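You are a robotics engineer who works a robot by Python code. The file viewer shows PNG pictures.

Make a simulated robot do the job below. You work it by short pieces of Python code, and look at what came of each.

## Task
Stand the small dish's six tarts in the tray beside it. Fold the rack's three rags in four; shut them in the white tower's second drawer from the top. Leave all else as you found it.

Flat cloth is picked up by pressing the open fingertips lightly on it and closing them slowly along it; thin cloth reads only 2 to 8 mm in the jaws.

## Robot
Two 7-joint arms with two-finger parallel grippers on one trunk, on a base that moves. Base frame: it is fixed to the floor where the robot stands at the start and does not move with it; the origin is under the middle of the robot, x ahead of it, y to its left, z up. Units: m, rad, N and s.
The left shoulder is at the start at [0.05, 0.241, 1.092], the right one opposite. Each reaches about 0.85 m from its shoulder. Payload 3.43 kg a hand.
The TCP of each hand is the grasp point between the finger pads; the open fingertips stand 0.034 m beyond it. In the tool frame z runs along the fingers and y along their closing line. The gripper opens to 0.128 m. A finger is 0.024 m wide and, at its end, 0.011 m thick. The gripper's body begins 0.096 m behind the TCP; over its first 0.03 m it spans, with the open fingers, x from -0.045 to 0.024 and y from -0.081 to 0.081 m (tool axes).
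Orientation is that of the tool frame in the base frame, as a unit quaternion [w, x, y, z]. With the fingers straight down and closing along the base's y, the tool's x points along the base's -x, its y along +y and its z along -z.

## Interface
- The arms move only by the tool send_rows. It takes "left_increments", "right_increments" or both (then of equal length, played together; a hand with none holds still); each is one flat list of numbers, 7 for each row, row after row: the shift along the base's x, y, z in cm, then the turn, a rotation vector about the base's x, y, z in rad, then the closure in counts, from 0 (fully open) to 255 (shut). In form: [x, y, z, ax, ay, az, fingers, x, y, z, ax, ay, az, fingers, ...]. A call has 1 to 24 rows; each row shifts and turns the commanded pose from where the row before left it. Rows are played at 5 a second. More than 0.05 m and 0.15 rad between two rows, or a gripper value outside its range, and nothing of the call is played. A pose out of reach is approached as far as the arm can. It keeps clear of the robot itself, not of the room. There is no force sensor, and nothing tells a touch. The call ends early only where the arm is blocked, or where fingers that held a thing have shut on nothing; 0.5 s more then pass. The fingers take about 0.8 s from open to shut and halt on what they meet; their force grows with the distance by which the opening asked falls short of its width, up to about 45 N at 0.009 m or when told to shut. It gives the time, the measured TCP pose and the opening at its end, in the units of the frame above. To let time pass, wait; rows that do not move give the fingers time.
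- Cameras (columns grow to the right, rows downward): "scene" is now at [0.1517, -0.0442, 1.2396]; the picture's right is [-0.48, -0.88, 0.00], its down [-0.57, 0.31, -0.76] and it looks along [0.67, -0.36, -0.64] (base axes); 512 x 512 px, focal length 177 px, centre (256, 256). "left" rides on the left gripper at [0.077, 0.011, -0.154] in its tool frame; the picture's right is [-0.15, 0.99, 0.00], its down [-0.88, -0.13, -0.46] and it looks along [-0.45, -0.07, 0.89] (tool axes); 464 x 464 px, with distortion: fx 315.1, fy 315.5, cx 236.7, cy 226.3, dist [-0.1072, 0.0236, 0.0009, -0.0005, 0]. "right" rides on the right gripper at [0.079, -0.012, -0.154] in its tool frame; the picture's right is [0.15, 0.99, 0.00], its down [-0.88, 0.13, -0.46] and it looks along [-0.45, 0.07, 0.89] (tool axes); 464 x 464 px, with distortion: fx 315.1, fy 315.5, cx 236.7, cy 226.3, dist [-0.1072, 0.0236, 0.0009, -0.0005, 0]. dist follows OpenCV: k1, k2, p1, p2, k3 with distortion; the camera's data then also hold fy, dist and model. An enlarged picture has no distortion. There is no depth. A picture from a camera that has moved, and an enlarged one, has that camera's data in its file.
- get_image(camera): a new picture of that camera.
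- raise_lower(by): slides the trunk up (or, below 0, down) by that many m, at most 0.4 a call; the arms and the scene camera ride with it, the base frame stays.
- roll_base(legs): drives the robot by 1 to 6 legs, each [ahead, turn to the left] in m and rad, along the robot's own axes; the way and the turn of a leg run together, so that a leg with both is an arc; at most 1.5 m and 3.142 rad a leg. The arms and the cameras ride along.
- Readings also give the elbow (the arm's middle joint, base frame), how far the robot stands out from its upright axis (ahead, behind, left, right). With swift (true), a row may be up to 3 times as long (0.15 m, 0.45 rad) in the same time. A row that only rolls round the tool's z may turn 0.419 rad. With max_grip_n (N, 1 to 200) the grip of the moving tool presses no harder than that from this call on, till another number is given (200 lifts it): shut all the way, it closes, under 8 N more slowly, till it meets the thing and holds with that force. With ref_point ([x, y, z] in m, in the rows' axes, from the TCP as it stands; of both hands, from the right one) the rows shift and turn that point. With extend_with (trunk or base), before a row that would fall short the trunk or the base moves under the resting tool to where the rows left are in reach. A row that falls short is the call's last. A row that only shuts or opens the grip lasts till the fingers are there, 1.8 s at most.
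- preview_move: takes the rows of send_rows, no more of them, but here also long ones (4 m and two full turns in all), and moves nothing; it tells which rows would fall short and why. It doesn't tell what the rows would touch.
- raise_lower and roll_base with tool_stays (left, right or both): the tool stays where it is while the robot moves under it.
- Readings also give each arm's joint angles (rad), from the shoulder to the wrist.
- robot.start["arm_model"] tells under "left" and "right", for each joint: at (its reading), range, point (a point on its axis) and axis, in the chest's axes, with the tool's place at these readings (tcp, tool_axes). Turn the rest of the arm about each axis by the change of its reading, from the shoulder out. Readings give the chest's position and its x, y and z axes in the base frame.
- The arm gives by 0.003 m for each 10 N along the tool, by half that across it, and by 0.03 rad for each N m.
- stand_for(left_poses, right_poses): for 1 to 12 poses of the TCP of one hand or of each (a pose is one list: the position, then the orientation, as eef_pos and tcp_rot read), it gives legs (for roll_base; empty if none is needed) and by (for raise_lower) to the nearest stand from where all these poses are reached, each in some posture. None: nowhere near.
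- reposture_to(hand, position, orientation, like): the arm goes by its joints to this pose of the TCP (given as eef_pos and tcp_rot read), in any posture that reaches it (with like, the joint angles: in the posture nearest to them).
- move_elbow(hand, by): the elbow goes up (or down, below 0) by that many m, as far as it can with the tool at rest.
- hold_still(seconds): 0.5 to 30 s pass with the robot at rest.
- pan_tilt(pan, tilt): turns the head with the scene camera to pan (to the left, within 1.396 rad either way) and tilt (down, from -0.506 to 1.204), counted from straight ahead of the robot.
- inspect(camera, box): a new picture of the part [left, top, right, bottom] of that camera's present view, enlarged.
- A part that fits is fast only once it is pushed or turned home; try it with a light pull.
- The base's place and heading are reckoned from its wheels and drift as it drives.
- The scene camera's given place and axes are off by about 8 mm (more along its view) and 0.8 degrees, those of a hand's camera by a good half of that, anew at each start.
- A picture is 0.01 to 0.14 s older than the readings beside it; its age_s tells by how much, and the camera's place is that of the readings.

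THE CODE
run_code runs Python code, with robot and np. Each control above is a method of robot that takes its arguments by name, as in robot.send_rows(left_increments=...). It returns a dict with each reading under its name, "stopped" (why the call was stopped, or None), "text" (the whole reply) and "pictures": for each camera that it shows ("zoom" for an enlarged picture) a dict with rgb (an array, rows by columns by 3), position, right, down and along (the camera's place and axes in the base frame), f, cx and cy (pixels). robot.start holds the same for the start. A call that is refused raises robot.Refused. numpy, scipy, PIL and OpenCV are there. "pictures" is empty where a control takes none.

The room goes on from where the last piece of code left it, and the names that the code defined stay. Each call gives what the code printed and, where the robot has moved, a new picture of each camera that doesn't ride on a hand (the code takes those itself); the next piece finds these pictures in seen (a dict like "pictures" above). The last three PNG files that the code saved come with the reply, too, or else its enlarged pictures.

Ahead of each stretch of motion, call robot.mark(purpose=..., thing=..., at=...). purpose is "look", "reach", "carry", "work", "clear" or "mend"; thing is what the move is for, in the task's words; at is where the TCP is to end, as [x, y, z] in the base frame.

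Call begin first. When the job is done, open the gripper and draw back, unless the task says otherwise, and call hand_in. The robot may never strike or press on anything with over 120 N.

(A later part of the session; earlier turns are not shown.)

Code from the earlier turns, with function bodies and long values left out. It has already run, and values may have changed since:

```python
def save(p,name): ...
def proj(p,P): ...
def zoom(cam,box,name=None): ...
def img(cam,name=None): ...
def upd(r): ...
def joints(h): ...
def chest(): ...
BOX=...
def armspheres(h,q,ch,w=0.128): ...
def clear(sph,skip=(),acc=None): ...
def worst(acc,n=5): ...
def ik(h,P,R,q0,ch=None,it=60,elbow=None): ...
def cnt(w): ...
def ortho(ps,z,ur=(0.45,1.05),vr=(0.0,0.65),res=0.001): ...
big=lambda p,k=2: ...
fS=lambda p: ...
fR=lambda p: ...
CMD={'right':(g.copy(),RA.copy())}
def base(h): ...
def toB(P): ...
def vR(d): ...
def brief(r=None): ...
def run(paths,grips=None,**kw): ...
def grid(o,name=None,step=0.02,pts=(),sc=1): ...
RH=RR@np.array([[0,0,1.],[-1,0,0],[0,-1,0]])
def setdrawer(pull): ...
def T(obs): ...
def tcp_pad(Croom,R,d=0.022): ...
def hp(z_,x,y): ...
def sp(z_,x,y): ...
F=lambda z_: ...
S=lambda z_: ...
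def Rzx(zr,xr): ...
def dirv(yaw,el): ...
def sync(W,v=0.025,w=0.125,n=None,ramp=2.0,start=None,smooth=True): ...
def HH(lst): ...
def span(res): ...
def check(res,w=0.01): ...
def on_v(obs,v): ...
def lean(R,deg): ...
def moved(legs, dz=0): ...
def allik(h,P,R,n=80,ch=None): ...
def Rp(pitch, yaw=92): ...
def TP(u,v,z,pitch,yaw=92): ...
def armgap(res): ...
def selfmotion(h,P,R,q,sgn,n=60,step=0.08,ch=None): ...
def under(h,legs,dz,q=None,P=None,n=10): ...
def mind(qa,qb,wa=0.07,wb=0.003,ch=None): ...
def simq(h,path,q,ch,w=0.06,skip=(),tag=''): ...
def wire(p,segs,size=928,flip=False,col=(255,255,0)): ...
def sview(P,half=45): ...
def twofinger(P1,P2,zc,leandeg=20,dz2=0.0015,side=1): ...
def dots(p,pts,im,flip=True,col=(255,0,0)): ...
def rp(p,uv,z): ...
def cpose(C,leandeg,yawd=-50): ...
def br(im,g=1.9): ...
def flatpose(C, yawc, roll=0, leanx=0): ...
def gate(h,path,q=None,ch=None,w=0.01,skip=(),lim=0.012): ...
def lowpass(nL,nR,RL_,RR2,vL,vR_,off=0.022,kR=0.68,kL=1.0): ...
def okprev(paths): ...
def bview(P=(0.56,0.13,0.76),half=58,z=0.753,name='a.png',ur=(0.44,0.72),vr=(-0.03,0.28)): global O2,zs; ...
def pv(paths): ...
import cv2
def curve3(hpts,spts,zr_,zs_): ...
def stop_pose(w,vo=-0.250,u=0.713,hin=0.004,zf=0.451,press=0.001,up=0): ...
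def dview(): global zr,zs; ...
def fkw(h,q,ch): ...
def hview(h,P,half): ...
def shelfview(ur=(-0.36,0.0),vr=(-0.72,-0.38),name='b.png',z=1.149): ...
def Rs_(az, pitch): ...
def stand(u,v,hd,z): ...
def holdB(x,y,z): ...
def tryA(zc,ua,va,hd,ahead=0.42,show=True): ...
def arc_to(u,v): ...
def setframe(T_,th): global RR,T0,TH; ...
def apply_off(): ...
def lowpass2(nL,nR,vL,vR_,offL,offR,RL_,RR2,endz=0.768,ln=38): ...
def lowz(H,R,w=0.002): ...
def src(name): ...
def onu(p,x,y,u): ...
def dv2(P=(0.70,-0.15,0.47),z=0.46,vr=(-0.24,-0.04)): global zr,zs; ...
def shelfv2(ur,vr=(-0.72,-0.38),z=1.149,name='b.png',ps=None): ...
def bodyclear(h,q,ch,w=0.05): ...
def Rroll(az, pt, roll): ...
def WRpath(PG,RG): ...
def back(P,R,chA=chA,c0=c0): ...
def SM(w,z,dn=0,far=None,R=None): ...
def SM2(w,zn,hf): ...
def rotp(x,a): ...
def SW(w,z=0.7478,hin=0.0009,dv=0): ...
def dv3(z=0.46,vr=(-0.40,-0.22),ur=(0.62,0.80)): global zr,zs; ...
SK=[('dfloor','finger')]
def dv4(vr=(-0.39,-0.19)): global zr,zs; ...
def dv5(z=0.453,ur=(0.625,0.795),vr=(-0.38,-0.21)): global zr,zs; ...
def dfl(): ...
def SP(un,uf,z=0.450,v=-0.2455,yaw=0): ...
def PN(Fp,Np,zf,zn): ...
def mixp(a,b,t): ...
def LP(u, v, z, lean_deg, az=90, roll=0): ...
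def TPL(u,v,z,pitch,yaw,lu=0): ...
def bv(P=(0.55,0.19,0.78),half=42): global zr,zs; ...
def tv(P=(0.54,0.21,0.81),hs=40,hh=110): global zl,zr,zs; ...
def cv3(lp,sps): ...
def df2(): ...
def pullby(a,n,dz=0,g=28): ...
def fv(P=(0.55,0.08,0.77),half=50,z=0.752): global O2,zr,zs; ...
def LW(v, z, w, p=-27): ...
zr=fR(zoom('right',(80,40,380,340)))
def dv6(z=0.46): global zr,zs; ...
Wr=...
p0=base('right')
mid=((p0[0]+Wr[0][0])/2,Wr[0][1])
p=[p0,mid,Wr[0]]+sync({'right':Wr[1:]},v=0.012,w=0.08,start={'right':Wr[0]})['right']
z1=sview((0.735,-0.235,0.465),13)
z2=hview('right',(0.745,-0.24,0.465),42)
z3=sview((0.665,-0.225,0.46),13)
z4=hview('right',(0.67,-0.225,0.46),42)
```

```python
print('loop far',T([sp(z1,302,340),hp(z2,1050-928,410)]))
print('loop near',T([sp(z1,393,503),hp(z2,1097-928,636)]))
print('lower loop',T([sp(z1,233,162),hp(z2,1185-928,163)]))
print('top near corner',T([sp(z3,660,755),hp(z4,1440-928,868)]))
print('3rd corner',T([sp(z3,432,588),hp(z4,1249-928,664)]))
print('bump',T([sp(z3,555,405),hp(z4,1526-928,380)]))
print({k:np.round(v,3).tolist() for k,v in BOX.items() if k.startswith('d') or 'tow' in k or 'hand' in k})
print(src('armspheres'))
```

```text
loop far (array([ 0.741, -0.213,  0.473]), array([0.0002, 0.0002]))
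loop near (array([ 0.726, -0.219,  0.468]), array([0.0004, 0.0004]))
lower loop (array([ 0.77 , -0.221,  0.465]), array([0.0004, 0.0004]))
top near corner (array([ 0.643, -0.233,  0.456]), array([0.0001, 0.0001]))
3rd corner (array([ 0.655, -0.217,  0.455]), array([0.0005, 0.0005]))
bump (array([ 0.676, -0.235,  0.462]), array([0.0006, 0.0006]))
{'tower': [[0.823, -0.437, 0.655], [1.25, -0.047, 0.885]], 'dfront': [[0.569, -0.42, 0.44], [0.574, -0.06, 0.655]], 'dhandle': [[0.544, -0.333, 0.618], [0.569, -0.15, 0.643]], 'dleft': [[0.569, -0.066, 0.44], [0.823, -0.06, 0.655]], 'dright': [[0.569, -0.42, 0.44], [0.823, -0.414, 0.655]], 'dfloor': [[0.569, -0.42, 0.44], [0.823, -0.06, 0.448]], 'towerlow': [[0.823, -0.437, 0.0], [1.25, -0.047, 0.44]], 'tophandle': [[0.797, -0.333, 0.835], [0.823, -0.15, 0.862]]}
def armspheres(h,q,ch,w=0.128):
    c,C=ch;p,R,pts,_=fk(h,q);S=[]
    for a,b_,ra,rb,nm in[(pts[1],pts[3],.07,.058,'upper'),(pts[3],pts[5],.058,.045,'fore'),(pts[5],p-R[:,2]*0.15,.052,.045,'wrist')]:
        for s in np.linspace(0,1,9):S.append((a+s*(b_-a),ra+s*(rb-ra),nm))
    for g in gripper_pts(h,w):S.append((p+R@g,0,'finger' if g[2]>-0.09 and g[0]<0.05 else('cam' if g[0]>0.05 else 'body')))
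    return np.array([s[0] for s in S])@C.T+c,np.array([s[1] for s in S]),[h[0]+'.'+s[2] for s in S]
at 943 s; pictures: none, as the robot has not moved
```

```python
def PP(u,v,z,pitch,yaw=0):
    R=Rzx(dirv(yaw,pitch),dirv(yaw,pitch-90)); return (tcp_pad((u,v,z),R,0.034),R)
print(np.round(PP(0.7,-0.2,0.5,-90)[1]-TP(0.7,-0.2,0.5,-90,90)[1],4))
print('RH',vR(RH[:,2]).round(2),vR(RH[:,1]).round(2),vR(RH[:,0]).round(2))
Ws=[PP(0.704,-0.229,0.49,-90),PP(0.709,-0.234,0.466,-89),PP(0.730,-0.234,0.465,-85),PP(0.752,-0.234,0.470,-81),PP(0.752,-0.232,0.495,-80),PP(0.725,-0.225,0.55,-84)]
ps=sync({'right':Ws},v=0.012,w=0.08)['right']
q1=gate('right',ps,w=0.0,skip=SK); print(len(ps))
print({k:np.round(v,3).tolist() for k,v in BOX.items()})
print(src('setdrawer')); print(src('simq')); print(src('ik'))
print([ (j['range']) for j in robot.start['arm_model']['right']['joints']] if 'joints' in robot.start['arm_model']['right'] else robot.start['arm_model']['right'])
```

```text
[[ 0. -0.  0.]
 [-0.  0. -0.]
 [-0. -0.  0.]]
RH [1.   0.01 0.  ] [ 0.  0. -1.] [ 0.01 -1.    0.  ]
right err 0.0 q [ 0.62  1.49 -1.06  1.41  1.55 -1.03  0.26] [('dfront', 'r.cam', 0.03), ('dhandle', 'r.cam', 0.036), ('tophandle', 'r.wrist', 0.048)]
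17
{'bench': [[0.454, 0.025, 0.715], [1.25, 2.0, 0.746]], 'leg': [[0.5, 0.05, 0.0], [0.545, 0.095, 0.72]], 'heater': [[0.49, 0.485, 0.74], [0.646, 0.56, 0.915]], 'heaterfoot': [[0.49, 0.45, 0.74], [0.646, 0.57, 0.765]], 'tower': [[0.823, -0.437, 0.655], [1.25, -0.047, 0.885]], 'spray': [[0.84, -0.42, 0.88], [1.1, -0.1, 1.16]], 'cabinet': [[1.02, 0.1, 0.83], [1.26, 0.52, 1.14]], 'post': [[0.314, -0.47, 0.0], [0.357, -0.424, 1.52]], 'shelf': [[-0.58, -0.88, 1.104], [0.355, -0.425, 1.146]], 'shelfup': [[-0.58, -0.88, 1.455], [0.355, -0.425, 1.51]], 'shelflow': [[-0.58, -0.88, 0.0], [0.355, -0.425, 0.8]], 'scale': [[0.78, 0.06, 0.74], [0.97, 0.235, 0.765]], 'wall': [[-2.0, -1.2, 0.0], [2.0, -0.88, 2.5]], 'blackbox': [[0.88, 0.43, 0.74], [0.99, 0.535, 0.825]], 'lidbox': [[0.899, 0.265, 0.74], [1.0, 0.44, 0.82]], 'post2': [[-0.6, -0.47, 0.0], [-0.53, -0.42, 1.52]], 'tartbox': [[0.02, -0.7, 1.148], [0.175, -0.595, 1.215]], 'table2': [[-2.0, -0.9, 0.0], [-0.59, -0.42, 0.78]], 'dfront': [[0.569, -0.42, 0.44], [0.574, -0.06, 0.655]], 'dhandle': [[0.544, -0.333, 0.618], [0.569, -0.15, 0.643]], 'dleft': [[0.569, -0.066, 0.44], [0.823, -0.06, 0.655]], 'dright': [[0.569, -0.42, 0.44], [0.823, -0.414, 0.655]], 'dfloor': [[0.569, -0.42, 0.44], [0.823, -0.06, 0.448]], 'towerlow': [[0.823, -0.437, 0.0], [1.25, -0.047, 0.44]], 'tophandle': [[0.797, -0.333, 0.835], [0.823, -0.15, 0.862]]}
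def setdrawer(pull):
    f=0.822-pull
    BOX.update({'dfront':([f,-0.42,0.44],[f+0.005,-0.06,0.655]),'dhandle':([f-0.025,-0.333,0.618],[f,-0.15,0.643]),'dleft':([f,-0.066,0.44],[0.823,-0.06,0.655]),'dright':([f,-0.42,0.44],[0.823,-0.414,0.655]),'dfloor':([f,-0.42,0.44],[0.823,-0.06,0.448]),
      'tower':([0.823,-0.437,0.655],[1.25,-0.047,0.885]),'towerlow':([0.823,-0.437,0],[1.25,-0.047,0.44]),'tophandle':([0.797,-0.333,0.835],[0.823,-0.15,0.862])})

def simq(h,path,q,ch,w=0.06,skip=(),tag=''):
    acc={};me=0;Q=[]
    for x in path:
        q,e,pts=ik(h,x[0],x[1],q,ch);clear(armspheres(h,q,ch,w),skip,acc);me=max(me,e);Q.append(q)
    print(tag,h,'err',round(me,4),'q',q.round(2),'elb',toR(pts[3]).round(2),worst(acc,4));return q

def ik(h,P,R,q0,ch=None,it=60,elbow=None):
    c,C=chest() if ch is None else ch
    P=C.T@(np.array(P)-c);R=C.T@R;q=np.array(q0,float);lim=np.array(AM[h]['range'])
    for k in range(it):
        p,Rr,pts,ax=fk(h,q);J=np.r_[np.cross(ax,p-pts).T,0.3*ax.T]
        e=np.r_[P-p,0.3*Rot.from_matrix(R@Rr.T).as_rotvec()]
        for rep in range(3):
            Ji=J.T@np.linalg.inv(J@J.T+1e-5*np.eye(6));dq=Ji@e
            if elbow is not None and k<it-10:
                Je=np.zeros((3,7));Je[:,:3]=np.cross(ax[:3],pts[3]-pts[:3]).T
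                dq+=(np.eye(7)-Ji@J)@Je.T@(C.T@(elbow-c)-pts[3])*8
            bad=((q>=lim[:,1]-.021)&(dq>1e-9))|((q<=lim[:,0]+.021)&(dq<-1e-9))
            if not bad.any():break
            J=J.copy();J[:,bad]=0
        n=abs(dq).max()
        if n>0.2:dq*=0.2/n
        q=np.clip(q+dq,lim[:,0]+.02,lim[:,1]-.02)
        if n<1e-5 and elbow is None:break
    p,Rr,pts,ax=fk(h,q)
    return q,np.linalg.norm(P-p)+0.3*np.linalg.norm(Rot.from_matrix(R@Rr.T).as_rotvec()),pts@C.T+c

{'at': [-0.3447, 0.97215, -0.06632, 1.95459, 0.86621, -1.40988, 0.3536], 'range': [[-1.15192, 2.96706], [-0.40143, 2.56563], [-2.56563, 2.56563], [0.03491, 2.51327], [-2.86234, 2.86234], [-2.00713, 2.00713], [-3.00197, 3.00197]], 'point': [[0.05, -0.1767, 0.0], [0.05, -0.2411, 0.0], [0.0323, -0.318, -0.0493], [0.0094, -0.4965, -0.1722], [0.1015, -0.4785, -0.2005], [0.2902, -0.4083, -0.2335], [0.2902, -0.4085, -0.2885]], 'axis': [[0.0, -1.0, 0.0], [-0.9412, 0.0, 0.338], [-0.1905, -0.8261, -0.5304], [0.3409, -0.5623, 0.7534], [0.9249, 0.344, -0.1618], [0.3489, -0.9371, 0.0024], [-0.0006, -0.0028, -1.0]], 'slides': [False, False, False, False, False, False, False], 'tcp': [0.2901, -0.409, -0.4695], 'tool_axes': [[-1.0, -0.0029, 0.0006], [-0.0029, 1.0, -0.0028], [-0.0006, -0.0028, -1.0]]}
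at 943 s; pictures: none, as the robot has not moved
```

```python
Ws=[PP(0.704,-0.229,0.49,-90),PP(0.709,-0.234,0.467,-89),PP(0.730,-0.234,0.466,-85),PP(0.752,-0.234,0.471,-81),PP(0.754,-0.230,0.495,-80),PP(0.735,-0.205,0.56,-83)]
ps=sync({'right':Ws},v=0.012,w=0.08)['right']
gate('right',ps,w=0.0,skip=SK)
robot.mark(purpose='work',thing='teal rag',at=list(map(float,Ws[3][0])))
run({'right':ps},{'right':255})
dv4((-0.38,-0.18))
```

```text
right err 0.0 q [ 0.66  1.48 -1.05  1.45  1.5  -1.06  0.32] [('dfront', 'r.cam', 0.03), ('dhandle', 'r.cam', 0.036), ('tophandle', 'r.wrist', 0.042)]
at 947 s; pictures: scene, a.png, b.png
```

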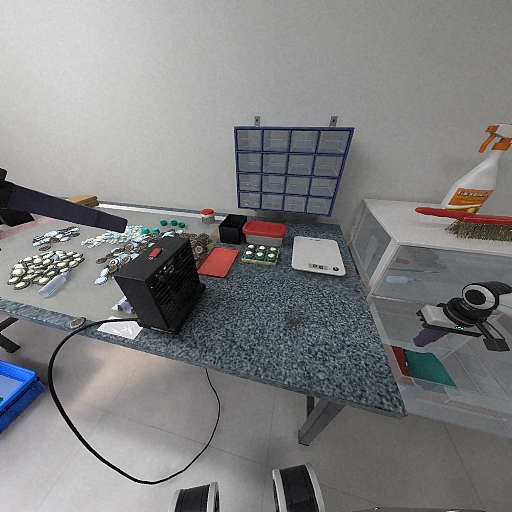

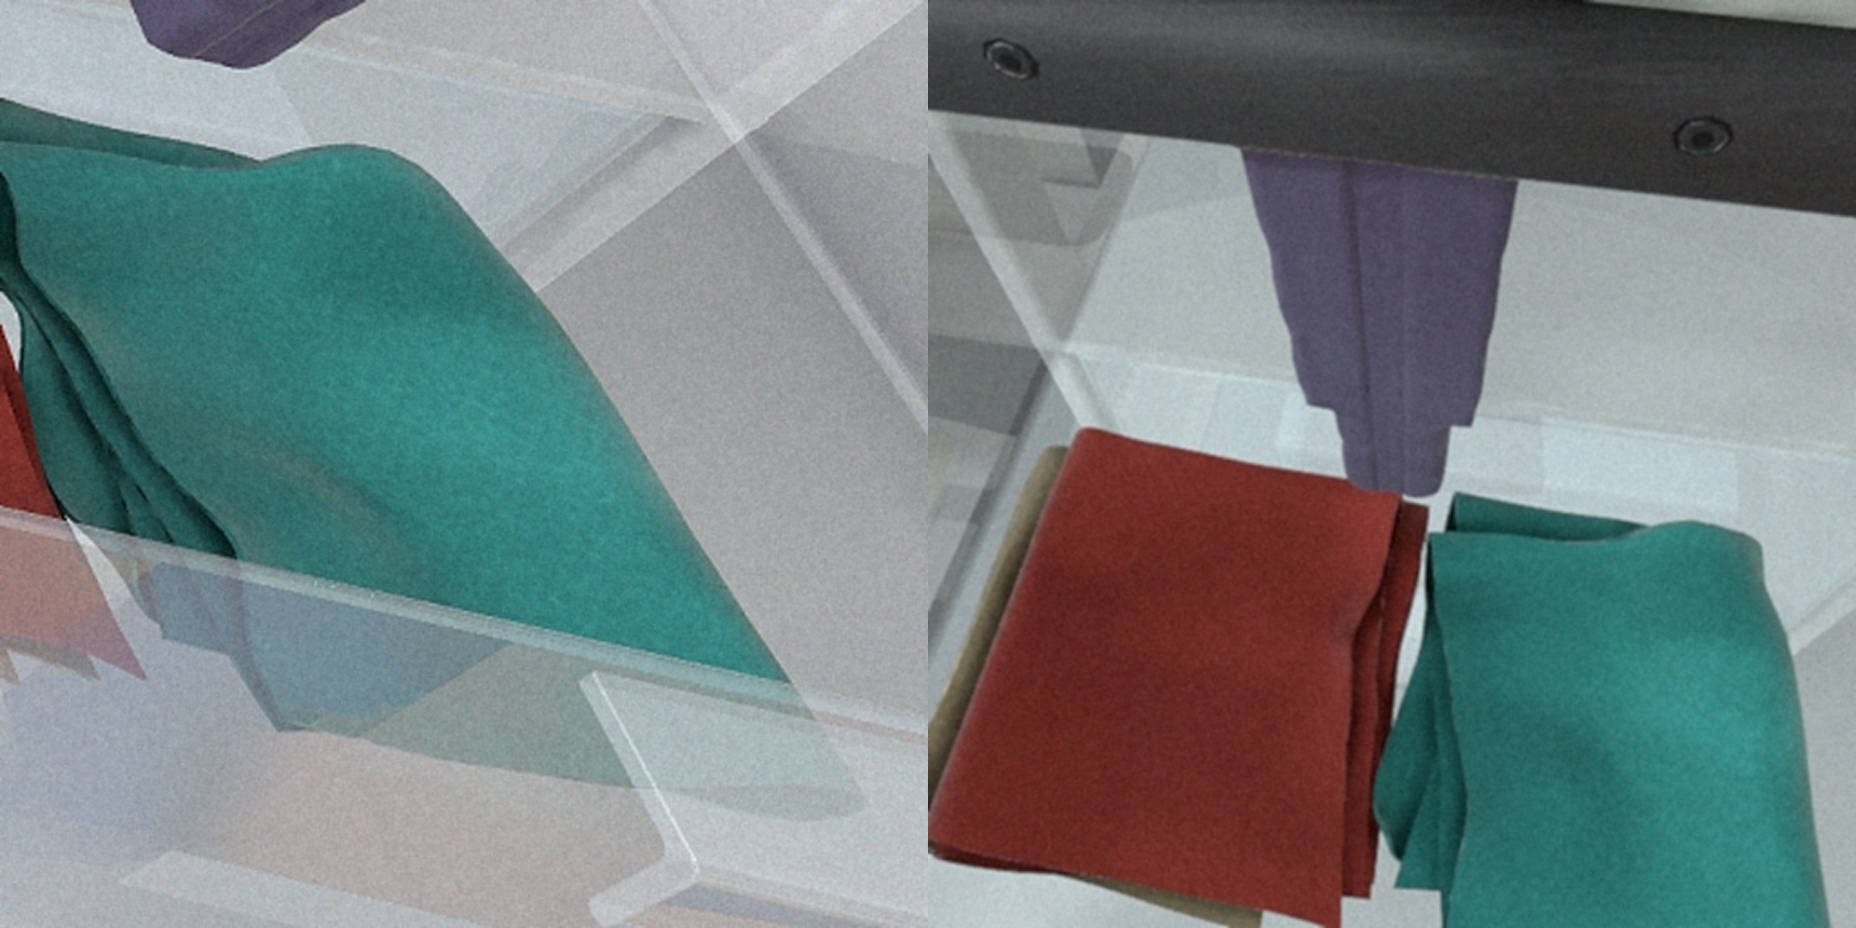

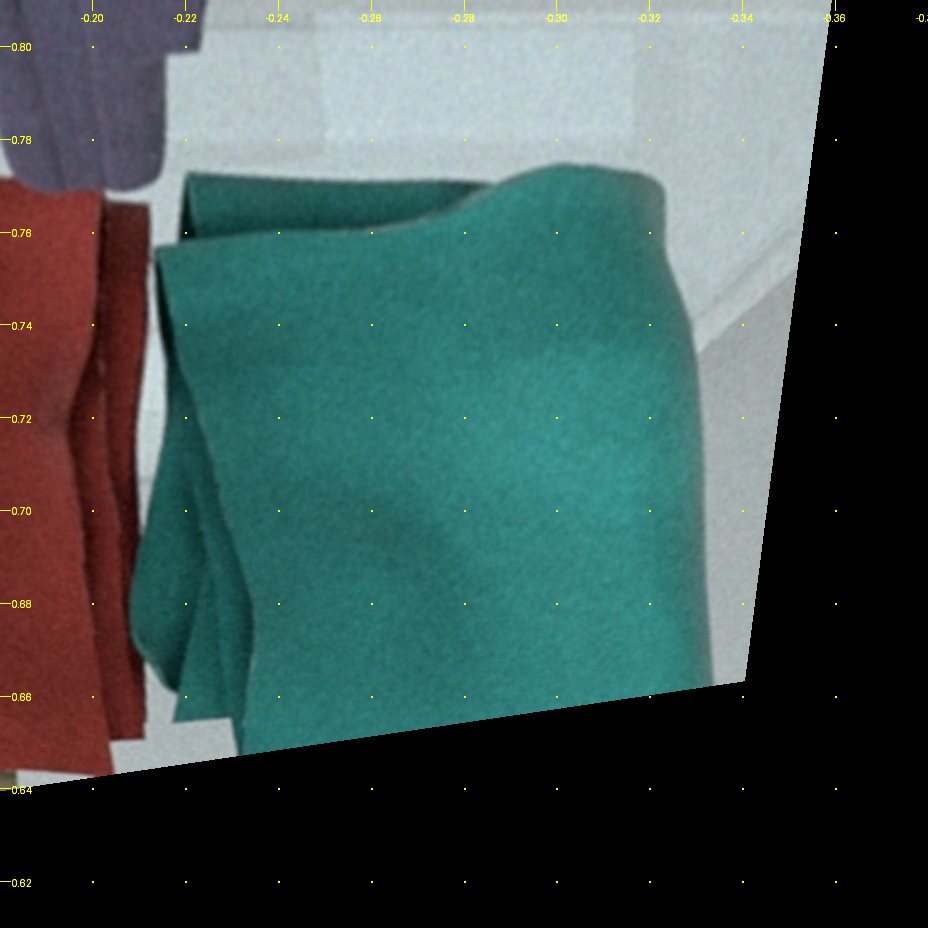

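```python
zr=fR(zoom('right',(70,0,430,360)))
O1=ortho([zr],0.46,ur=(0.59,0.82),vr=(-0.40,-0.04),res=0.36/1500);save(br(grid(O1),1.5),'b.png')
z3=sview((0.672,-0.215,0.46),8)
z4=hview('right',(0.672,-0.217,0.46),25)
save(br(np.hstack([S(z3),F(z4)]),1.9),'a.png')
```

```text
at 947 s; pictures: b.png, a.png
```

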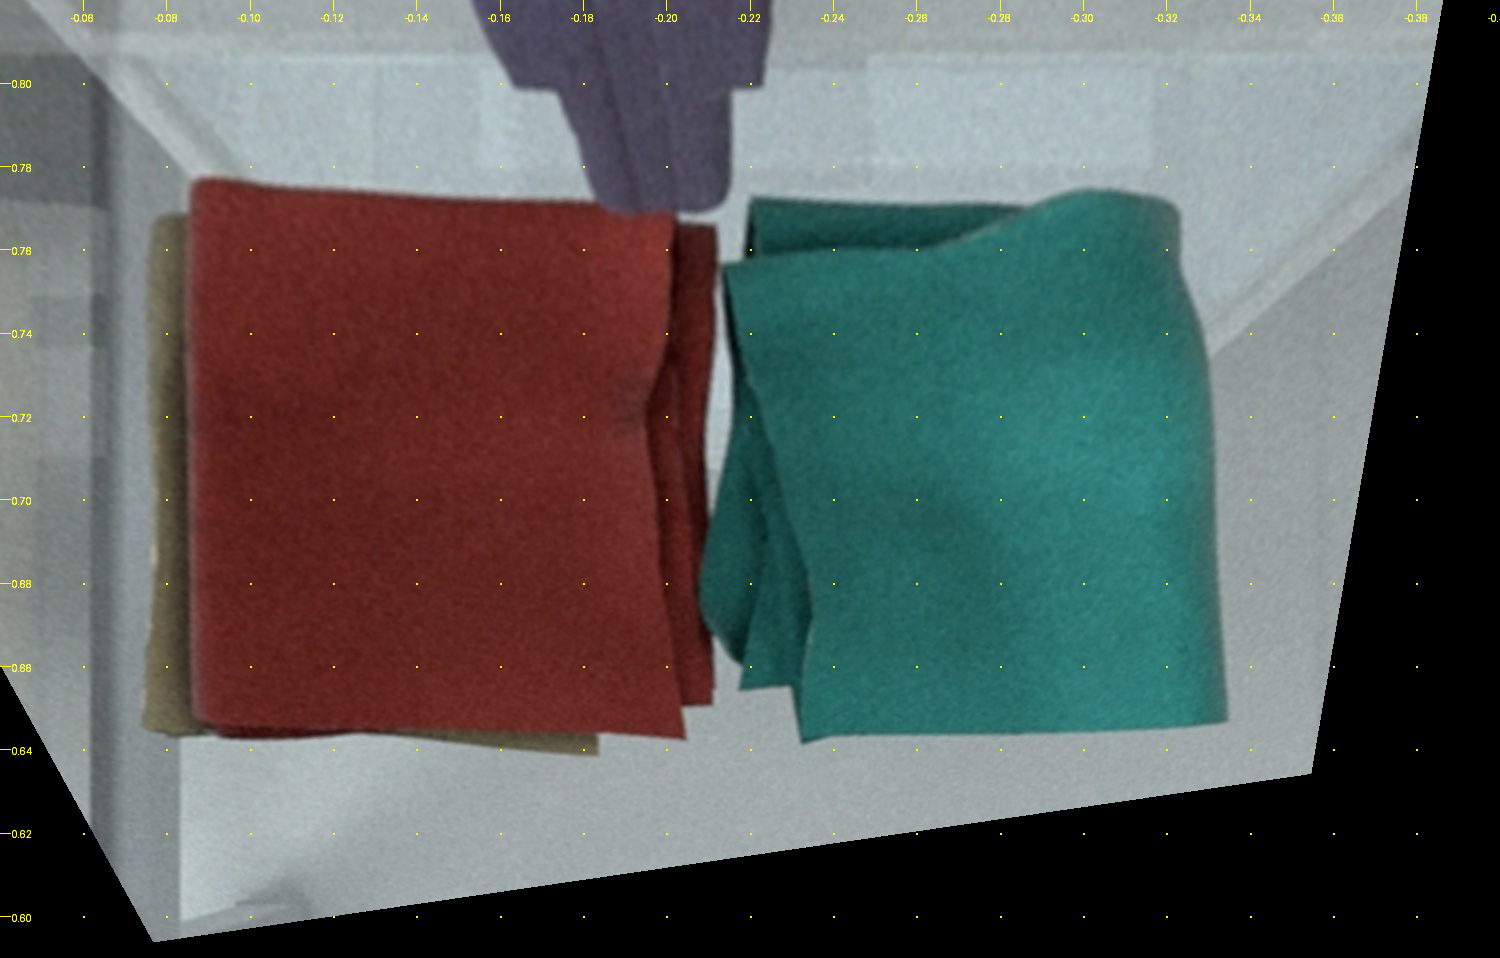

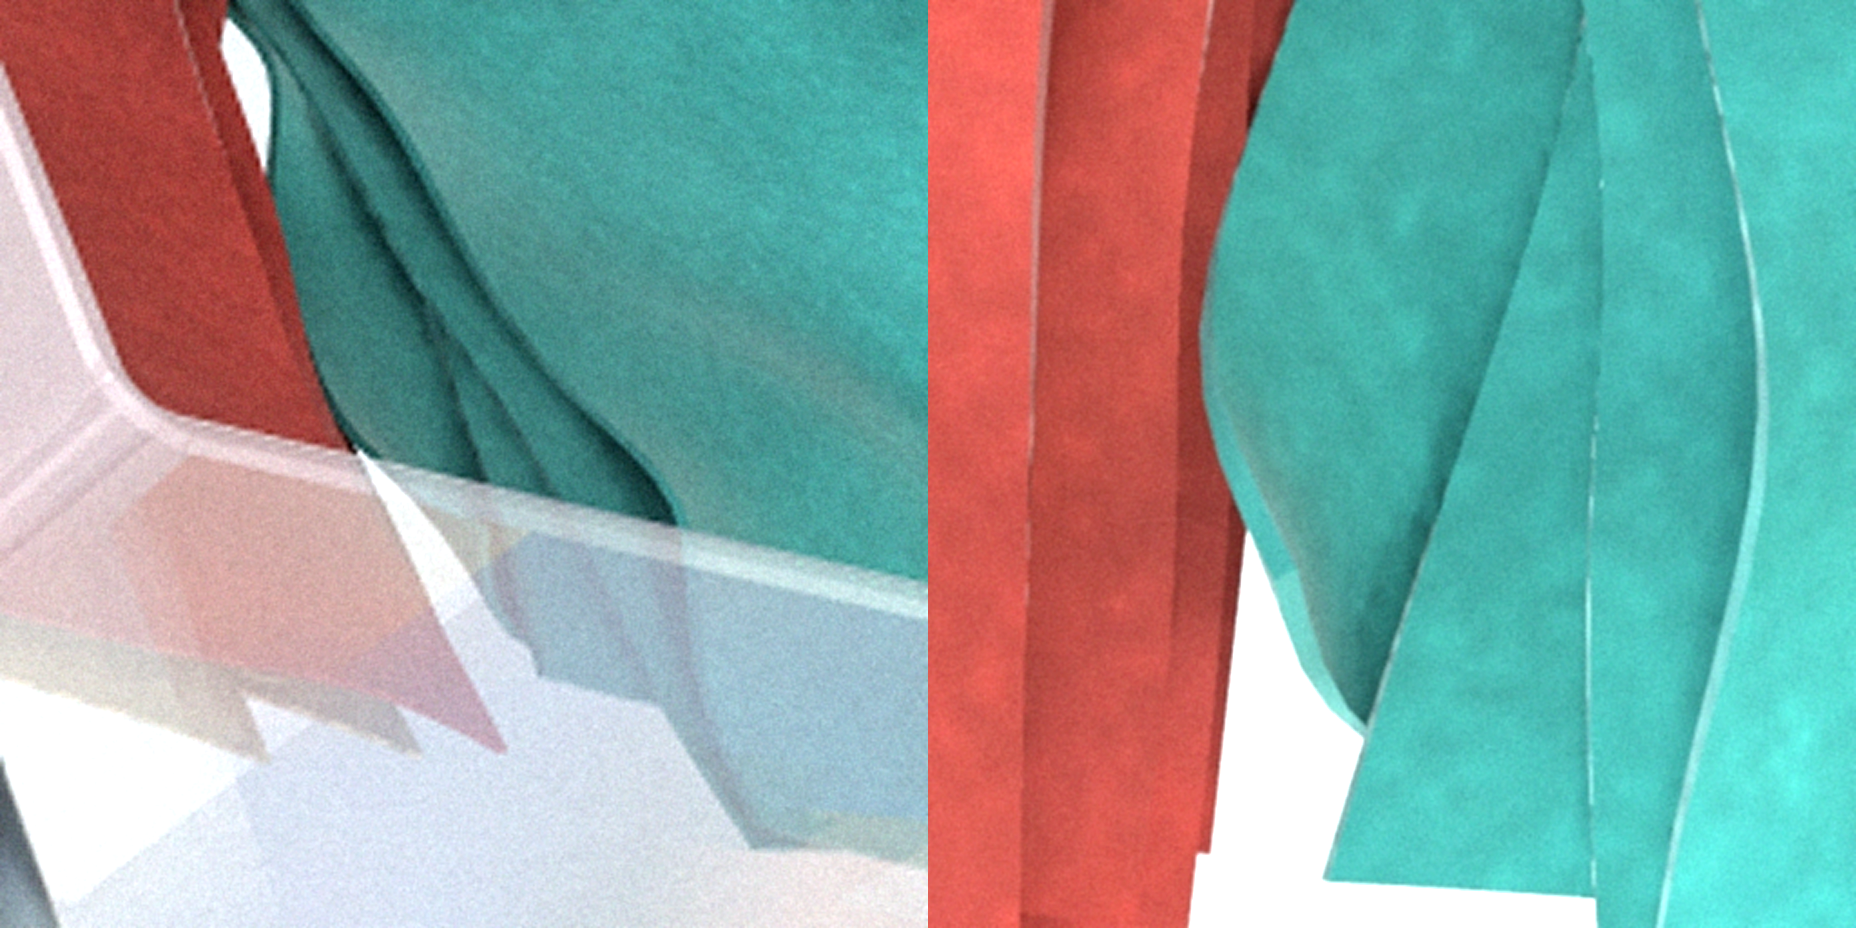

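```python
def shutplan(pitch,yaw,vh=-0.24):
    dz=-0.012*np.cos(np.radians(pitch)); du=-0.012*abs(np.sin(np.radians(pitch)))
    zt=0.632+dz
    Wa=[PP(0.705,-0.21,0.63,-86),PP(0.67,-0.215,0.695,-83,yaw*0.2),PP(0.59,-0.225,0.71,(-83+pitch)/2-5,yaw*0.5),PP(0.52,vh,0.68,pitch-3,yaw*0.9),PP(0.505,vh,zt+0.01,pitch,yaw),PP(0.53+du,vh,zt,pitch,yaw)]
    return Wa,zt,du
q0=joints('right');ch=chest()
for pitch in (-65,-55,-45,-35):
  for yaw in (0,-20):
    setdrawer(0.253)
    Wa,zt,du=shutplan(pitch,yaw)
    pa=sync({'right':Wa},v=0.03,w=0.12)['right']
    q=simq('right',pa,q0,ch,w=0.0,skip=[('dhandle','finger')],tag=f'{pitch} {yaw} a')
    acc={};me=0
    for uu in np.linspace(0.545,0.7985,12):
        setdrawer(0.7985-uu-0.001)
        x=PP(uu+du,-0.24,zt,pitch,yaw);q,e,pts=ik('right',x[0],x[1],q,ch);clear(armspheres('right',q,ch,0.0),[('dhandle','finger'),('dfront','finger'),('tower','finger')],acc);me=max(me,e)
    print('    push err',round(me,4),q.round(2),worst(acc,3))
setdrawer(0.253)
```

```text
-65 0 a right err 0.0 q [ 1.08  2.42 -1.89  2.28  1.21 -0.43  0.39] elb [ 0.18 -0.27  1.07] [('dfront', 'r.finger', 0.039), ('tophandle', 'r.wrist', 0.044), ('tophandle', 'r.fore', 0.051), ('tower', 'r.body', 0.061)]
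    push err 0.0 [ 1.19  1.65 -1.56  1.54  1.47 -0.79  0.31] [('tower', 'r.body', 0.05), ('tophandle', 'r.wrist', 0.051), ('tophandle', 'r.body', 0.057)]
-65 -20 a right err 0.0 q [ 1.12  2.38 -1.89  2.39  0.8  -0.64  1.13] elb [ 0.19 -0.27  1.06] [('dfront', 'r.finger', 0.036), ('tophandle', 'r.wrist', 0.044), ('tophandle', 'r.fore', 0.051), ('tower', 'r.body', 0.061)]
    push err 0.0 [ 1.19  1.6  -1.53  1.61  1.22 -0.92  0.88] [('tower', 'r.body', 0.021), ('tophandle', 'r.body', 0.045), ('tophandle', 'r.wrist', 0.046)]
-55 0 a right err 0.0 q [ 1.19  2.5  -2.08  2.29  0.85 -0.23  0.57] elb [ 0.15 -0.26  1.06] [('dfront', 'r.finger', 0.039), ('tophandle', 'r.wrist', 0.044), ('tophandle', 'r.fore', 0.051), ('tower', 'r.body', 0.061)]
    push err 0.0 [ 1.28  1.73 -1.75  1.66  1.26 -0.53  0.5 ] [('post', 'r.fore', 0.063), ('post', 'r.upper', 0.063), ('tower', 'r.body', 0.072)]
-55 -20 a right err 0.0011 q [ 1.29  2.48 -2.13  2.44  0.36 -0.61  1.31] elb [ 0.15 -0.26  1.03] [('dfront', 'r.finger', 0.036), ('tophandle', 'r.wrist', 0.044), ('tophandle', 'r.fore', 0.051), ('tower', 'r.body', 0.061)]
    push err 0.0 [ 1.39  1.66 -1.82  1.75  0.89 -0.79  1.17] [('tower', 'r.body', 0.042), ('tophandle', 'r.body', 0.062), ('post', 'r.fore', 0.063)]
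-45 0 a right err 0.0 q [ 0.95  2.35 -2.22  2.26 -1.26 -0.39  2.68] elb [ 0.21 -0.27  1.09] [('dfront', 'r.finger', 0.039), ('tophandle', 'r.wrist', 0.044), ('tophandle', 'r.fore', 0.051), ('tower', 'r.body', 0.061)]
    push err 0.0 [ 0.1   1.83 -0.95  1.73 -0.05 -0.21  2.02] [('post', 'r.fore', 0.078), ('post', 'r.upper', 0.078), ('shelf', 'r.fore', 0.082)]
-45 -20 a right err 0.0138 q [ 1.27  2.45 -2.33  2.44 -0.34 -0.62  1.86] elb [ 0.15 -0.27  1.03] [('dfront', 'r.finger', 0.036), ('tophandle', 'r.wrist', 0.044), ('tophandle', 'r.fore', 0.051), ('tower', 'r.body', 0.061)]
    push err 0.0 [ 1.26  1.68 -1.83  1.85  0.45 -0.73  1.57] [('tower', 'r.body', 0.062), ('post', 'r.fore', 0.063), ('post', 'r.upper', 0.063)]
-35 0 a right err 0.0 q [ 1.17  2.4  -2.44  2.18 -1.56 -0.52  2.8 ] elb [ 0.17 -0.27  1.05] [('dfront', 'r.finger', 0.039), ('tophandle', 'r.wrist', 0.044), ('tophandle', 'r.fore', 0.051), ('tower', 'r.body', 0.061)]
    push err 0.0 [ 1.06  1.76 -1.85  1.75 -0.49 -0.32  2.24] [('post', 'r.fore', 0.064), ('post', 'r.upper', 0.064), ('shelf', 'r.fore', 0.094)]
-35 -20 a right err 0.0156 q [ 1.1   2.18 -2.51  2.38 -0.89 -0.99  2.43] elb [ 0.23 -0.29  1.04] [('dfront', 'r.finger', 0.036), ('tophandle', 'r.wrist', 0.044), ('tophandle', 'r.fore', 0.051), ('tower', 'r.body', 0.061)]
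    push err 0.0 [ 1.23  1.66 -1.95  1.88  0.01 -0.79  1.98] [('post', 'r.fore', 0.064), ('post', 'r.upper', 0.064), ('tower', 'r.body', 0.079)]
at 947 s; pictures: none, as the robot has not moved
```

```python
q0=joints('right');c0,C0=chest()
for by in (0.14,0.18):
  acc={}
  for b_ in np.linspace(0,by,10): clear(armspheres('right',q0,(c0+[0,0,b_],C0),0.0),(),acc); clear(armspheres('left',joints('left'),(c0+[0,0,b_],C0),0.044),(),acc)
  print('raise',by,worst(acc,4))
  ch=(c0+[0,0,by],C0); st=(base('right')[0]+[0,0,by],base('right')[1])
  for pitch,yaw in ((-70,0),(-62,0),(-62,-10)):
    setdrawer(0.253)
    dz=-0.012*np.cos(np.radians(pitch)); du=-0.012*abs(np.sin(np.radians(pitch))); zt=0.632+dz
    Wa=[PP(0.62,-0.222,0.56+by-0.005,(-83+pitch)/2,yaw*0.5),PP(0.535,-0.236,0.685,pitch-2,yaw*0.9),PP(0.508,-0.24,zt+0.012,pitch,yaw),PP(0.53+du,-0.24,zt,pitch,yaw)]
    pa=sync({'right':Wa},v=0.03,w=0.12,start={'right':st})['right']
    q=simq('right',pa,q0,ch,w=0.0,skip=[],tag=f'  {pitch} {yaw} a')
    acc={};me=0
    for uu in np.linspace(0.545,0.7985,12):
        setdrawer(0.7985-uu-0.001)
        x=PP(uu+du,-0.24,zt,pitch,yaw);q,e,pts=ik('right',x[0],x[1],q,ch);clear(armspheres('right',q,ch,0.0),[('dhandle','finger'),('dfront','finger'),('tower','finger')],acc);me=max(me,e)
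    print('      push err',round(me,4),q.round(2),worst(acc,3))
setdrawer(0.253)
pS=fS(img('scene')); save(big(pS['rgb'],2) if False else cv2.resize(pS['rgb'],(1024,1024)),'a.png')
zh=sview((0.56,-0.24,0.63),45); save(br(S(zh),1.2),'b.png')
```

```text
raise 0.14 [('tophandle', 'r.body', 0.033), ('tophandle', 'r.wrist', 0.039), ('tophandle', 'r.fore', 0.05), ('tower', 'r.body', 0.059)]
  -70 0 a right err 0.0 q [ 1.11  1.95 -2.26  1.99  0.36 -0.29  1.3 ] elb [ 0.3  -0.3   1.15] [('dhandle', 'r.finger', 0.014), ('dfront', 'r.finger', 0.034), ('tophandle', 'r.body', 0.042), ('tophandle', 'r.wrist', 0.05)]
      push err 0.0 [ 0.87  1.37 -1.54  1.2   1.61 -0.57  0.2 ] [('tophandle', 'r.wrist', 0.034), ('tower', 'r.body', 0.038), ('tophandle', 'r.body', 0.047)]
  -62 0 a right err 0.0 q [ 1.44  2.12 -2.53  1.99  0.07 -0.27  1.37] elb [ 0.24 -0.3   1.12] [('dhandle', 'r.finger', 0.014), ('dfront', 'r.finger', 0.033), ('tophandle', 'r.body', 0.042), ('tophandle', 'r.wrist', 0.051)]
      push err 0.0 [ 1.18  1.41 -2.02  1.3   1.47 -0.28  0.45] [('tower', 'r.body', 0.056), ('tophandle', 'r.wrist', 0.061), ('post', 'r.fore', 0.062)]
  -62 -10 a right err 0.0 q [ 1.37  2.03 -2.53  2.05 -0.13 -0.44  1.79] elb [ 0.27 -0.3   1.12] [('dhandle', 'r.finger', 0.012), ('dfront', 'r.finger', 0.033), ('tophandle', 'r.body', 0.042), ('tophandle', 'r.wrist', 0.051)]
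      push err 0.0 [ 1.25  1.39 -2.09  1.35  1.12 -0.36  0.97] [('tower', 'r.body', 0.042), ('tophandle', 'r.body', 0.055), ('tophandle', 'r.wrist', 0.06)]
raise 0.18 [('tophandle', 'r.body', 0.033), ('tophandle', 'r.wrist', 0.039), ('tophandle', 'r.fore', 0.05), ('dhandle', 'r.finger', 0.051)]
  -70 0 a right err 0.0 q [ 1.32  1.85 -2.53  1.88  0.08 -0.28  1.6 ] elb [ 0.33 -0.3   1.16] [('dhandle', 'r.finger', 0.014), ('dfront', 'r.finger', 0.039), ('tophandle', 'r.body', 0.044), ('post', 'r.fore', 0.063)]
      push err 0.0 [ 1.03  1.26 -1.89  1.07  1.84 -0.42  0.09] [('tophandle', 'r.wrist', 0.034), ('tower', 'r.body', 0.038), ('tophandle', 'r.body', 0.047)]
  -62 0 a right err 0.0 q [ 1.13  1.74 -2.55  1.87 -0.79 -0.46  2.53] elb [ 0.36 -0.3   1.16] [('dhandle', 'r.finger', 0.014), ('dfront', 'r.finger', 0.039), ('tophandle', 'r.body', 0.045), ('post', 'r.fore', 0.065)]
      push err 0.0 [ 1.26  1.26 -2.32  1.17  1.78 -0.11  0.3 ] [('tower', 'r.body', 0.056), ('tophandle', 'r.wrist', 0.061), ('tophandle', 'r.body', 0.064)]
  -62 -10 a right err 0.0 q [ 1.13  1.71 -2.54  1.93 -0.56 -0.57  2.48] elb [ 0.37 -0.3   1.15] [('dhandle', 'r.finger', 0.012), ('dfront', 'r.finger', 0.037), ('tophandle', 'r.body', 0.045), ('post', 'r.fore', 0.063)]
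      push err 0.0 [ 1.41  1.19 -2.55  1.23  0.89 -0.14  1.45] [('tower', 'r.body', 0.042), ('tophandle', 'r.body', 0.055), ('tophandle', 'r.wrist', 0.06)]
Traceback (most recent call last):
  File "code539", line 20, in <module>
    zh=sview((0.56,-0.24,0.63),45); save(br(S(zh),1.2),'b.png')
  File "code215", line 5, in sview
    pS=fS(img('scene'));x,y=proj(pS,toB(np.array(P,float)))[0];return fS(zoom('scene',(int(x-half),int(y-half),int(x+half),int(y+half))))
                                                                         ~~~~^^^^^^^^^^^^^^^^^^^^^^^^^^^^^^^^^^^^^^^^^^^^^^^^^^^^^^^^^^^
  File "code3", line 29, in zoom
    p=robot.inspect(camera=cam,box=list(box))['pictures']['zoom']
      ~~~~~~~~~~~~~^^^^^^^^^^^^^^^^^^^^^^^^^^
Refused: 536 is not a number from 0 to 512
at 947 s; pictures: a.png
```

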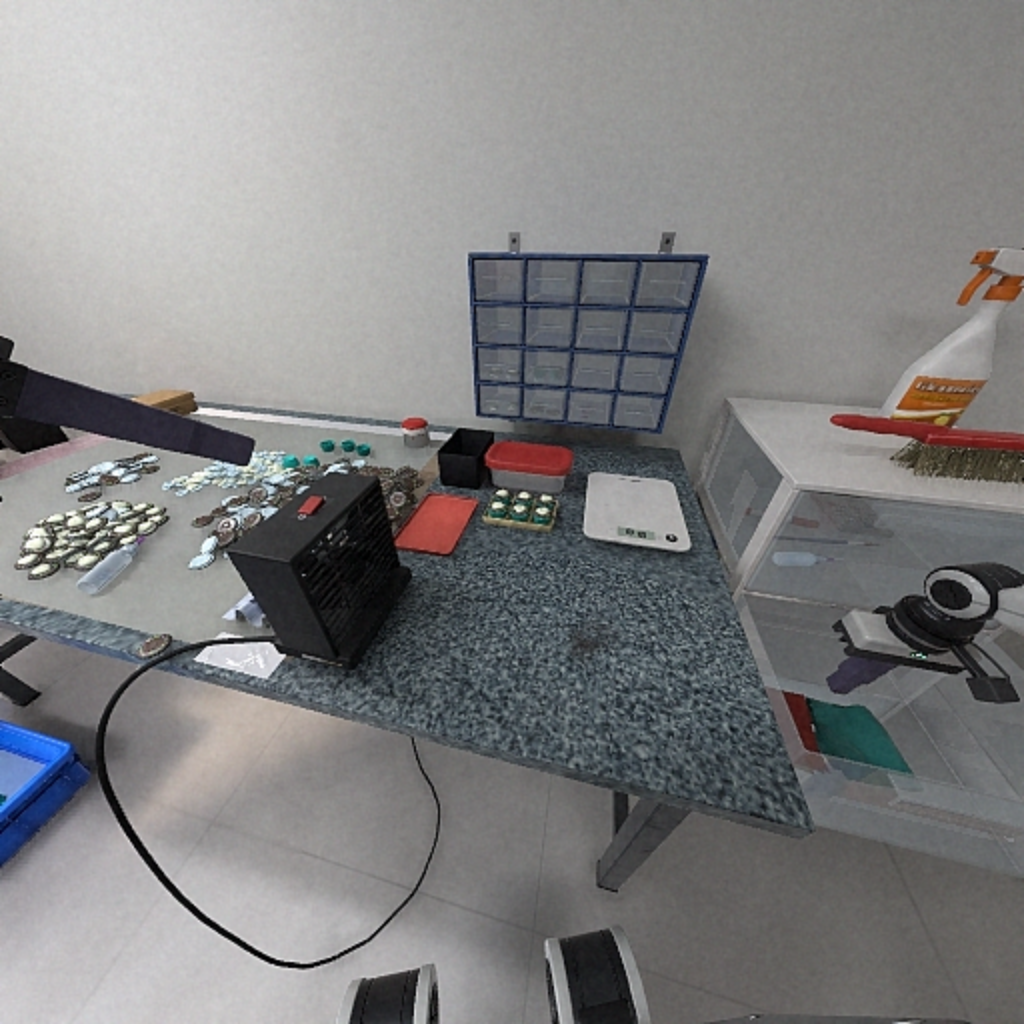

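```python
def PH(uh,pitch,vh=-0.245):
    # fingertip's leading edge at the handle's face (u=uh, z=0.629)
    return PP(uh-0.012*abs(np.sin(np.radians(pitch))),vh,0.629-0.012*np.cos(np.radians(pitch)),pitch)
by=0.135
q0=joints('right');c0,C0=chest();ch=(c0+[0,0,by],C0); st=(base('right')[0]+[0,0,by],base('right')[1])
Wa=[PP(0.63,-0.224,0.697,-82),PP(0.545,-0.24,0.688,-79),PP(0.513,-0.245,0.655,-77),PH(0.528,-77)]
pa=sync({'right':Wa},v=0.03,w=0.12,start={'right':st})['right']
gate('right',pa,q=q0,ch=ch,w=0.0)
robot.mark(purpose='reach',thing="white tower's second drawer",at=list(map(float,Wa[-1][0])))
r=upd(robot.raise_lower(by=by)); CMD.clear(); print(r['stopped']); brief()
pa=sync({'right':Wa},v=0.03,w=0.12)['right']
gate('right',pa,w=0.0)
run({'right':pa}); brief()
zr=fR(zoom('right',(40,0,424,384)))
zs=fS(zoom('scene',(372,300,512,440)))
save(br(np.hstack([S(zs),F(zr)]),1.2),'a.png')
```

```text
right err 0.0 q [ 0.71  1.88 -1.88  1.96  0.79 -0.27  1.04] [('dhandle', 'r.finger', 0.016), ('dfront', 'r.finger', 0.038), ('tophandle', 'r.body', 0.041)]
None
left tcp [0.5127 0.5607 1.1543] hold [0.5302 0.556  1.1276] z-axis [ 0.746 -0.199 -0.636] y-axis [ 0.254  0.967 -0.005] w 0.0439 elbow [0.227 0.749 1.063] q [ 1.25  0.9  -0.35  2.15  1.48 -1.72  0.45]
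right tcp [ 0.7315 -0.2037  0.7273] hold [ 0.7263 -0.2038  0.6954] z-axis [ 0.12  -0.003 -0.993] y-axis [-0.002  1.    -0.004] w 0.0 elbow [ 0.434 -0.269  1.078] q [ 0.73  1.48 -1.13  1.45  1.5  -1.06  0.33]
base uv [0.1613 0.2158] head 20.4 chest z 1.1076 out [0.5, 0.28, 0.55, 0.66]
right err 0.0 q [ 0.74  1.89 -1.9   1.97  0.82 -0.28  0.99] [('dhandle', 'r.finger', 0.016), ('dfront', 'r.finger', 0.038), ('tophandle', 'r.body', 0.04)]
left tcp [0.5124 0.5608 1.1548] hold [0.53   0.556  1.1281] z-axis [ 0.744 -0.199 -0.638] y-axis [ 0.254  0.967 -0.005] w 0.0439 elbow [0.227 0.749 1.064] q [ 1.26  0.89 -0.35  2.15  1.49 -1.72  0.45]
right tcp [ 0.5092 -0.2449  0.6599] hold [ 0.5075 -0.2448  0.6277] z-axis [ 0.227  0.003 -0.974] y-axis [-0.001  1.     0.003] w 0.0 elbow [ 0.341 -0.295  1.164] q [ 0.72  1.89 -1.89  1.97  0.82 -0.27  1.  ]
base uv [0.1613 0.2158] head 20.4 chest z 1.1075 out [0.5, 0.28, 0.55, 0.61]
at 953 s; pictures: scene, a.png
```

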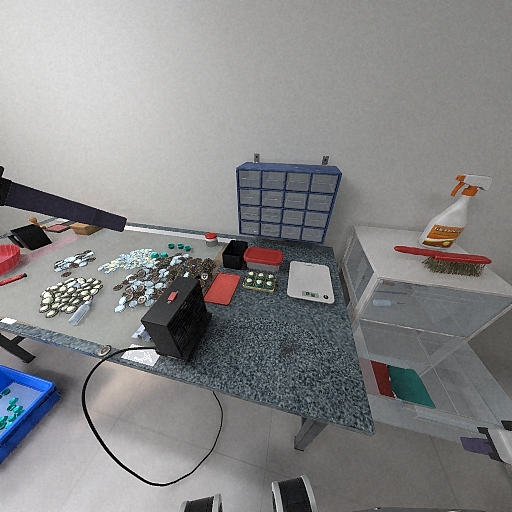

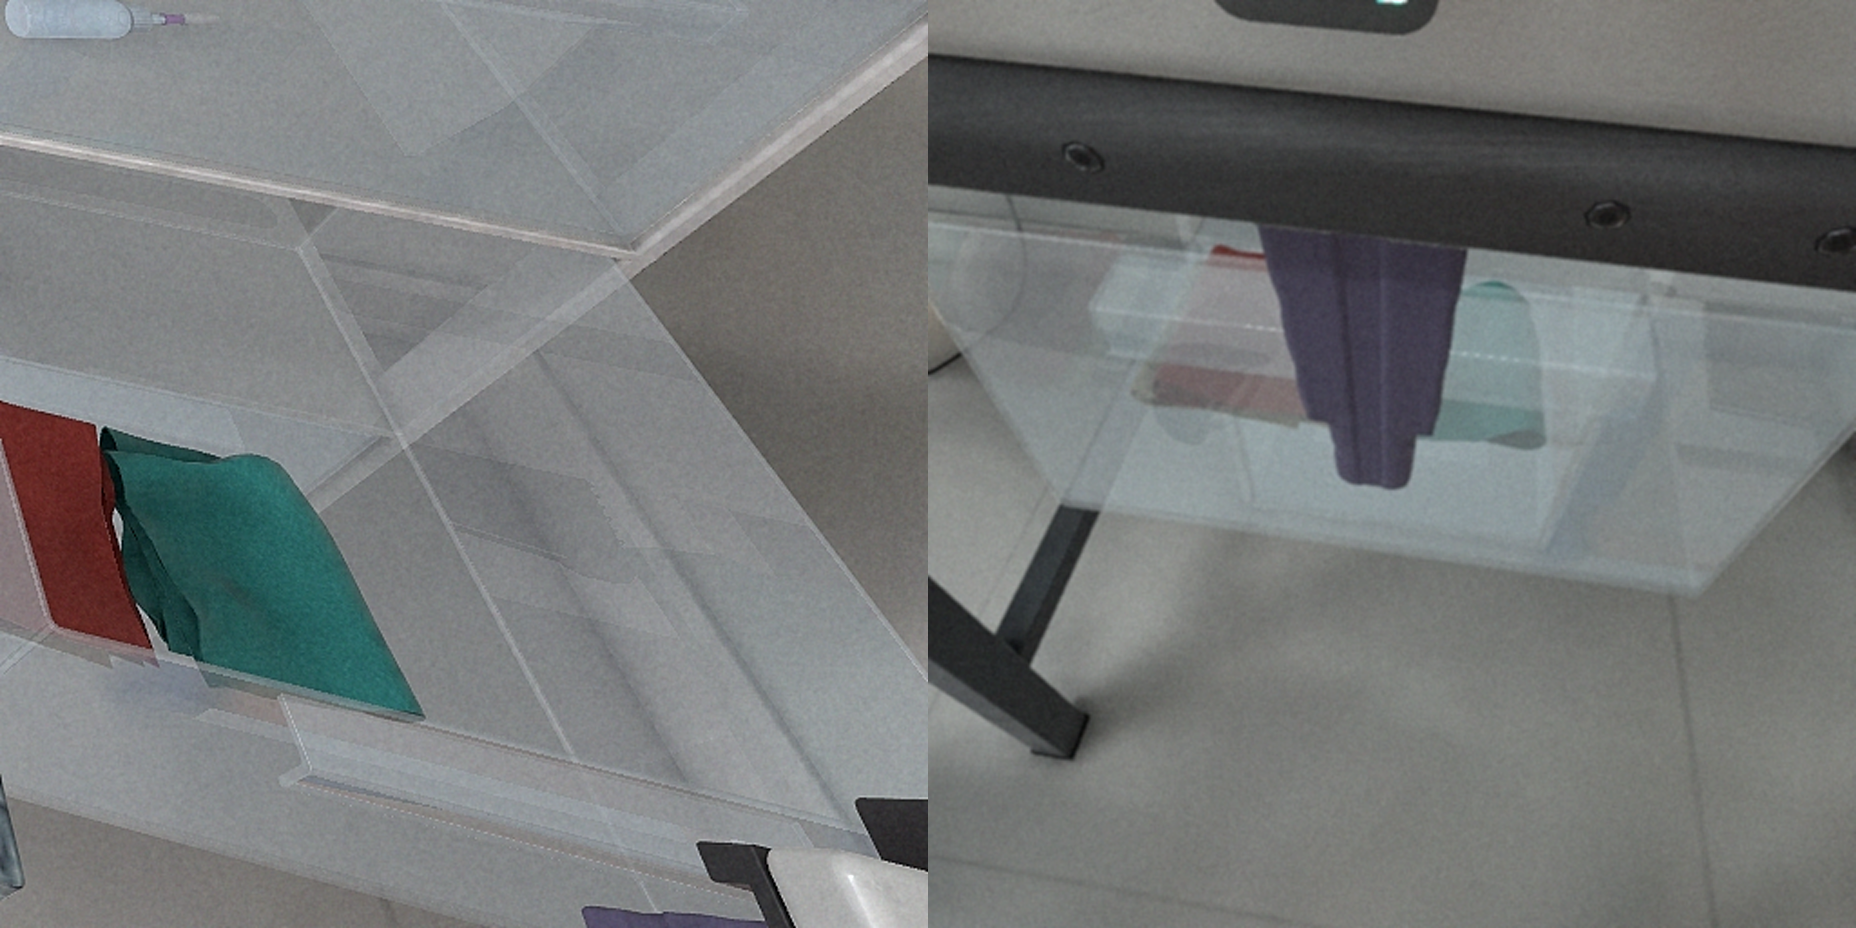

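```python
z1=fS(zoom('scene',(402,400,442,440)))
z2=hview('right',(0.555,-0.16,0.635),45)
pts=[(0.545,-0.152,0.642),(0.545,-0.152,0.620),(0.570,-0.152,0.642),(0.57,-0.152,0.655)]
A=br(S(z1),1.2).copy();B_=br(F(z2),1.3).copy()
for P in pts:
    x,y=proj(z1,toB(np.array(P)))[0];k=928/z1['rgb'].shape[0];cv2.circle(A,(int(x*k),int(y*k)),5,(255,0,0),1)
    x,y=proj(z2,toB(np.array(P)))[0];k=928/z2['rgb'].shape[0];cv2.circle(B_,(int(927-x*k),int(927-y*k)),5,(255,0,0),1)
save(np.hstack([A,B_]),'a.png')
```

```text
at 953 s; pictures: a.png
```

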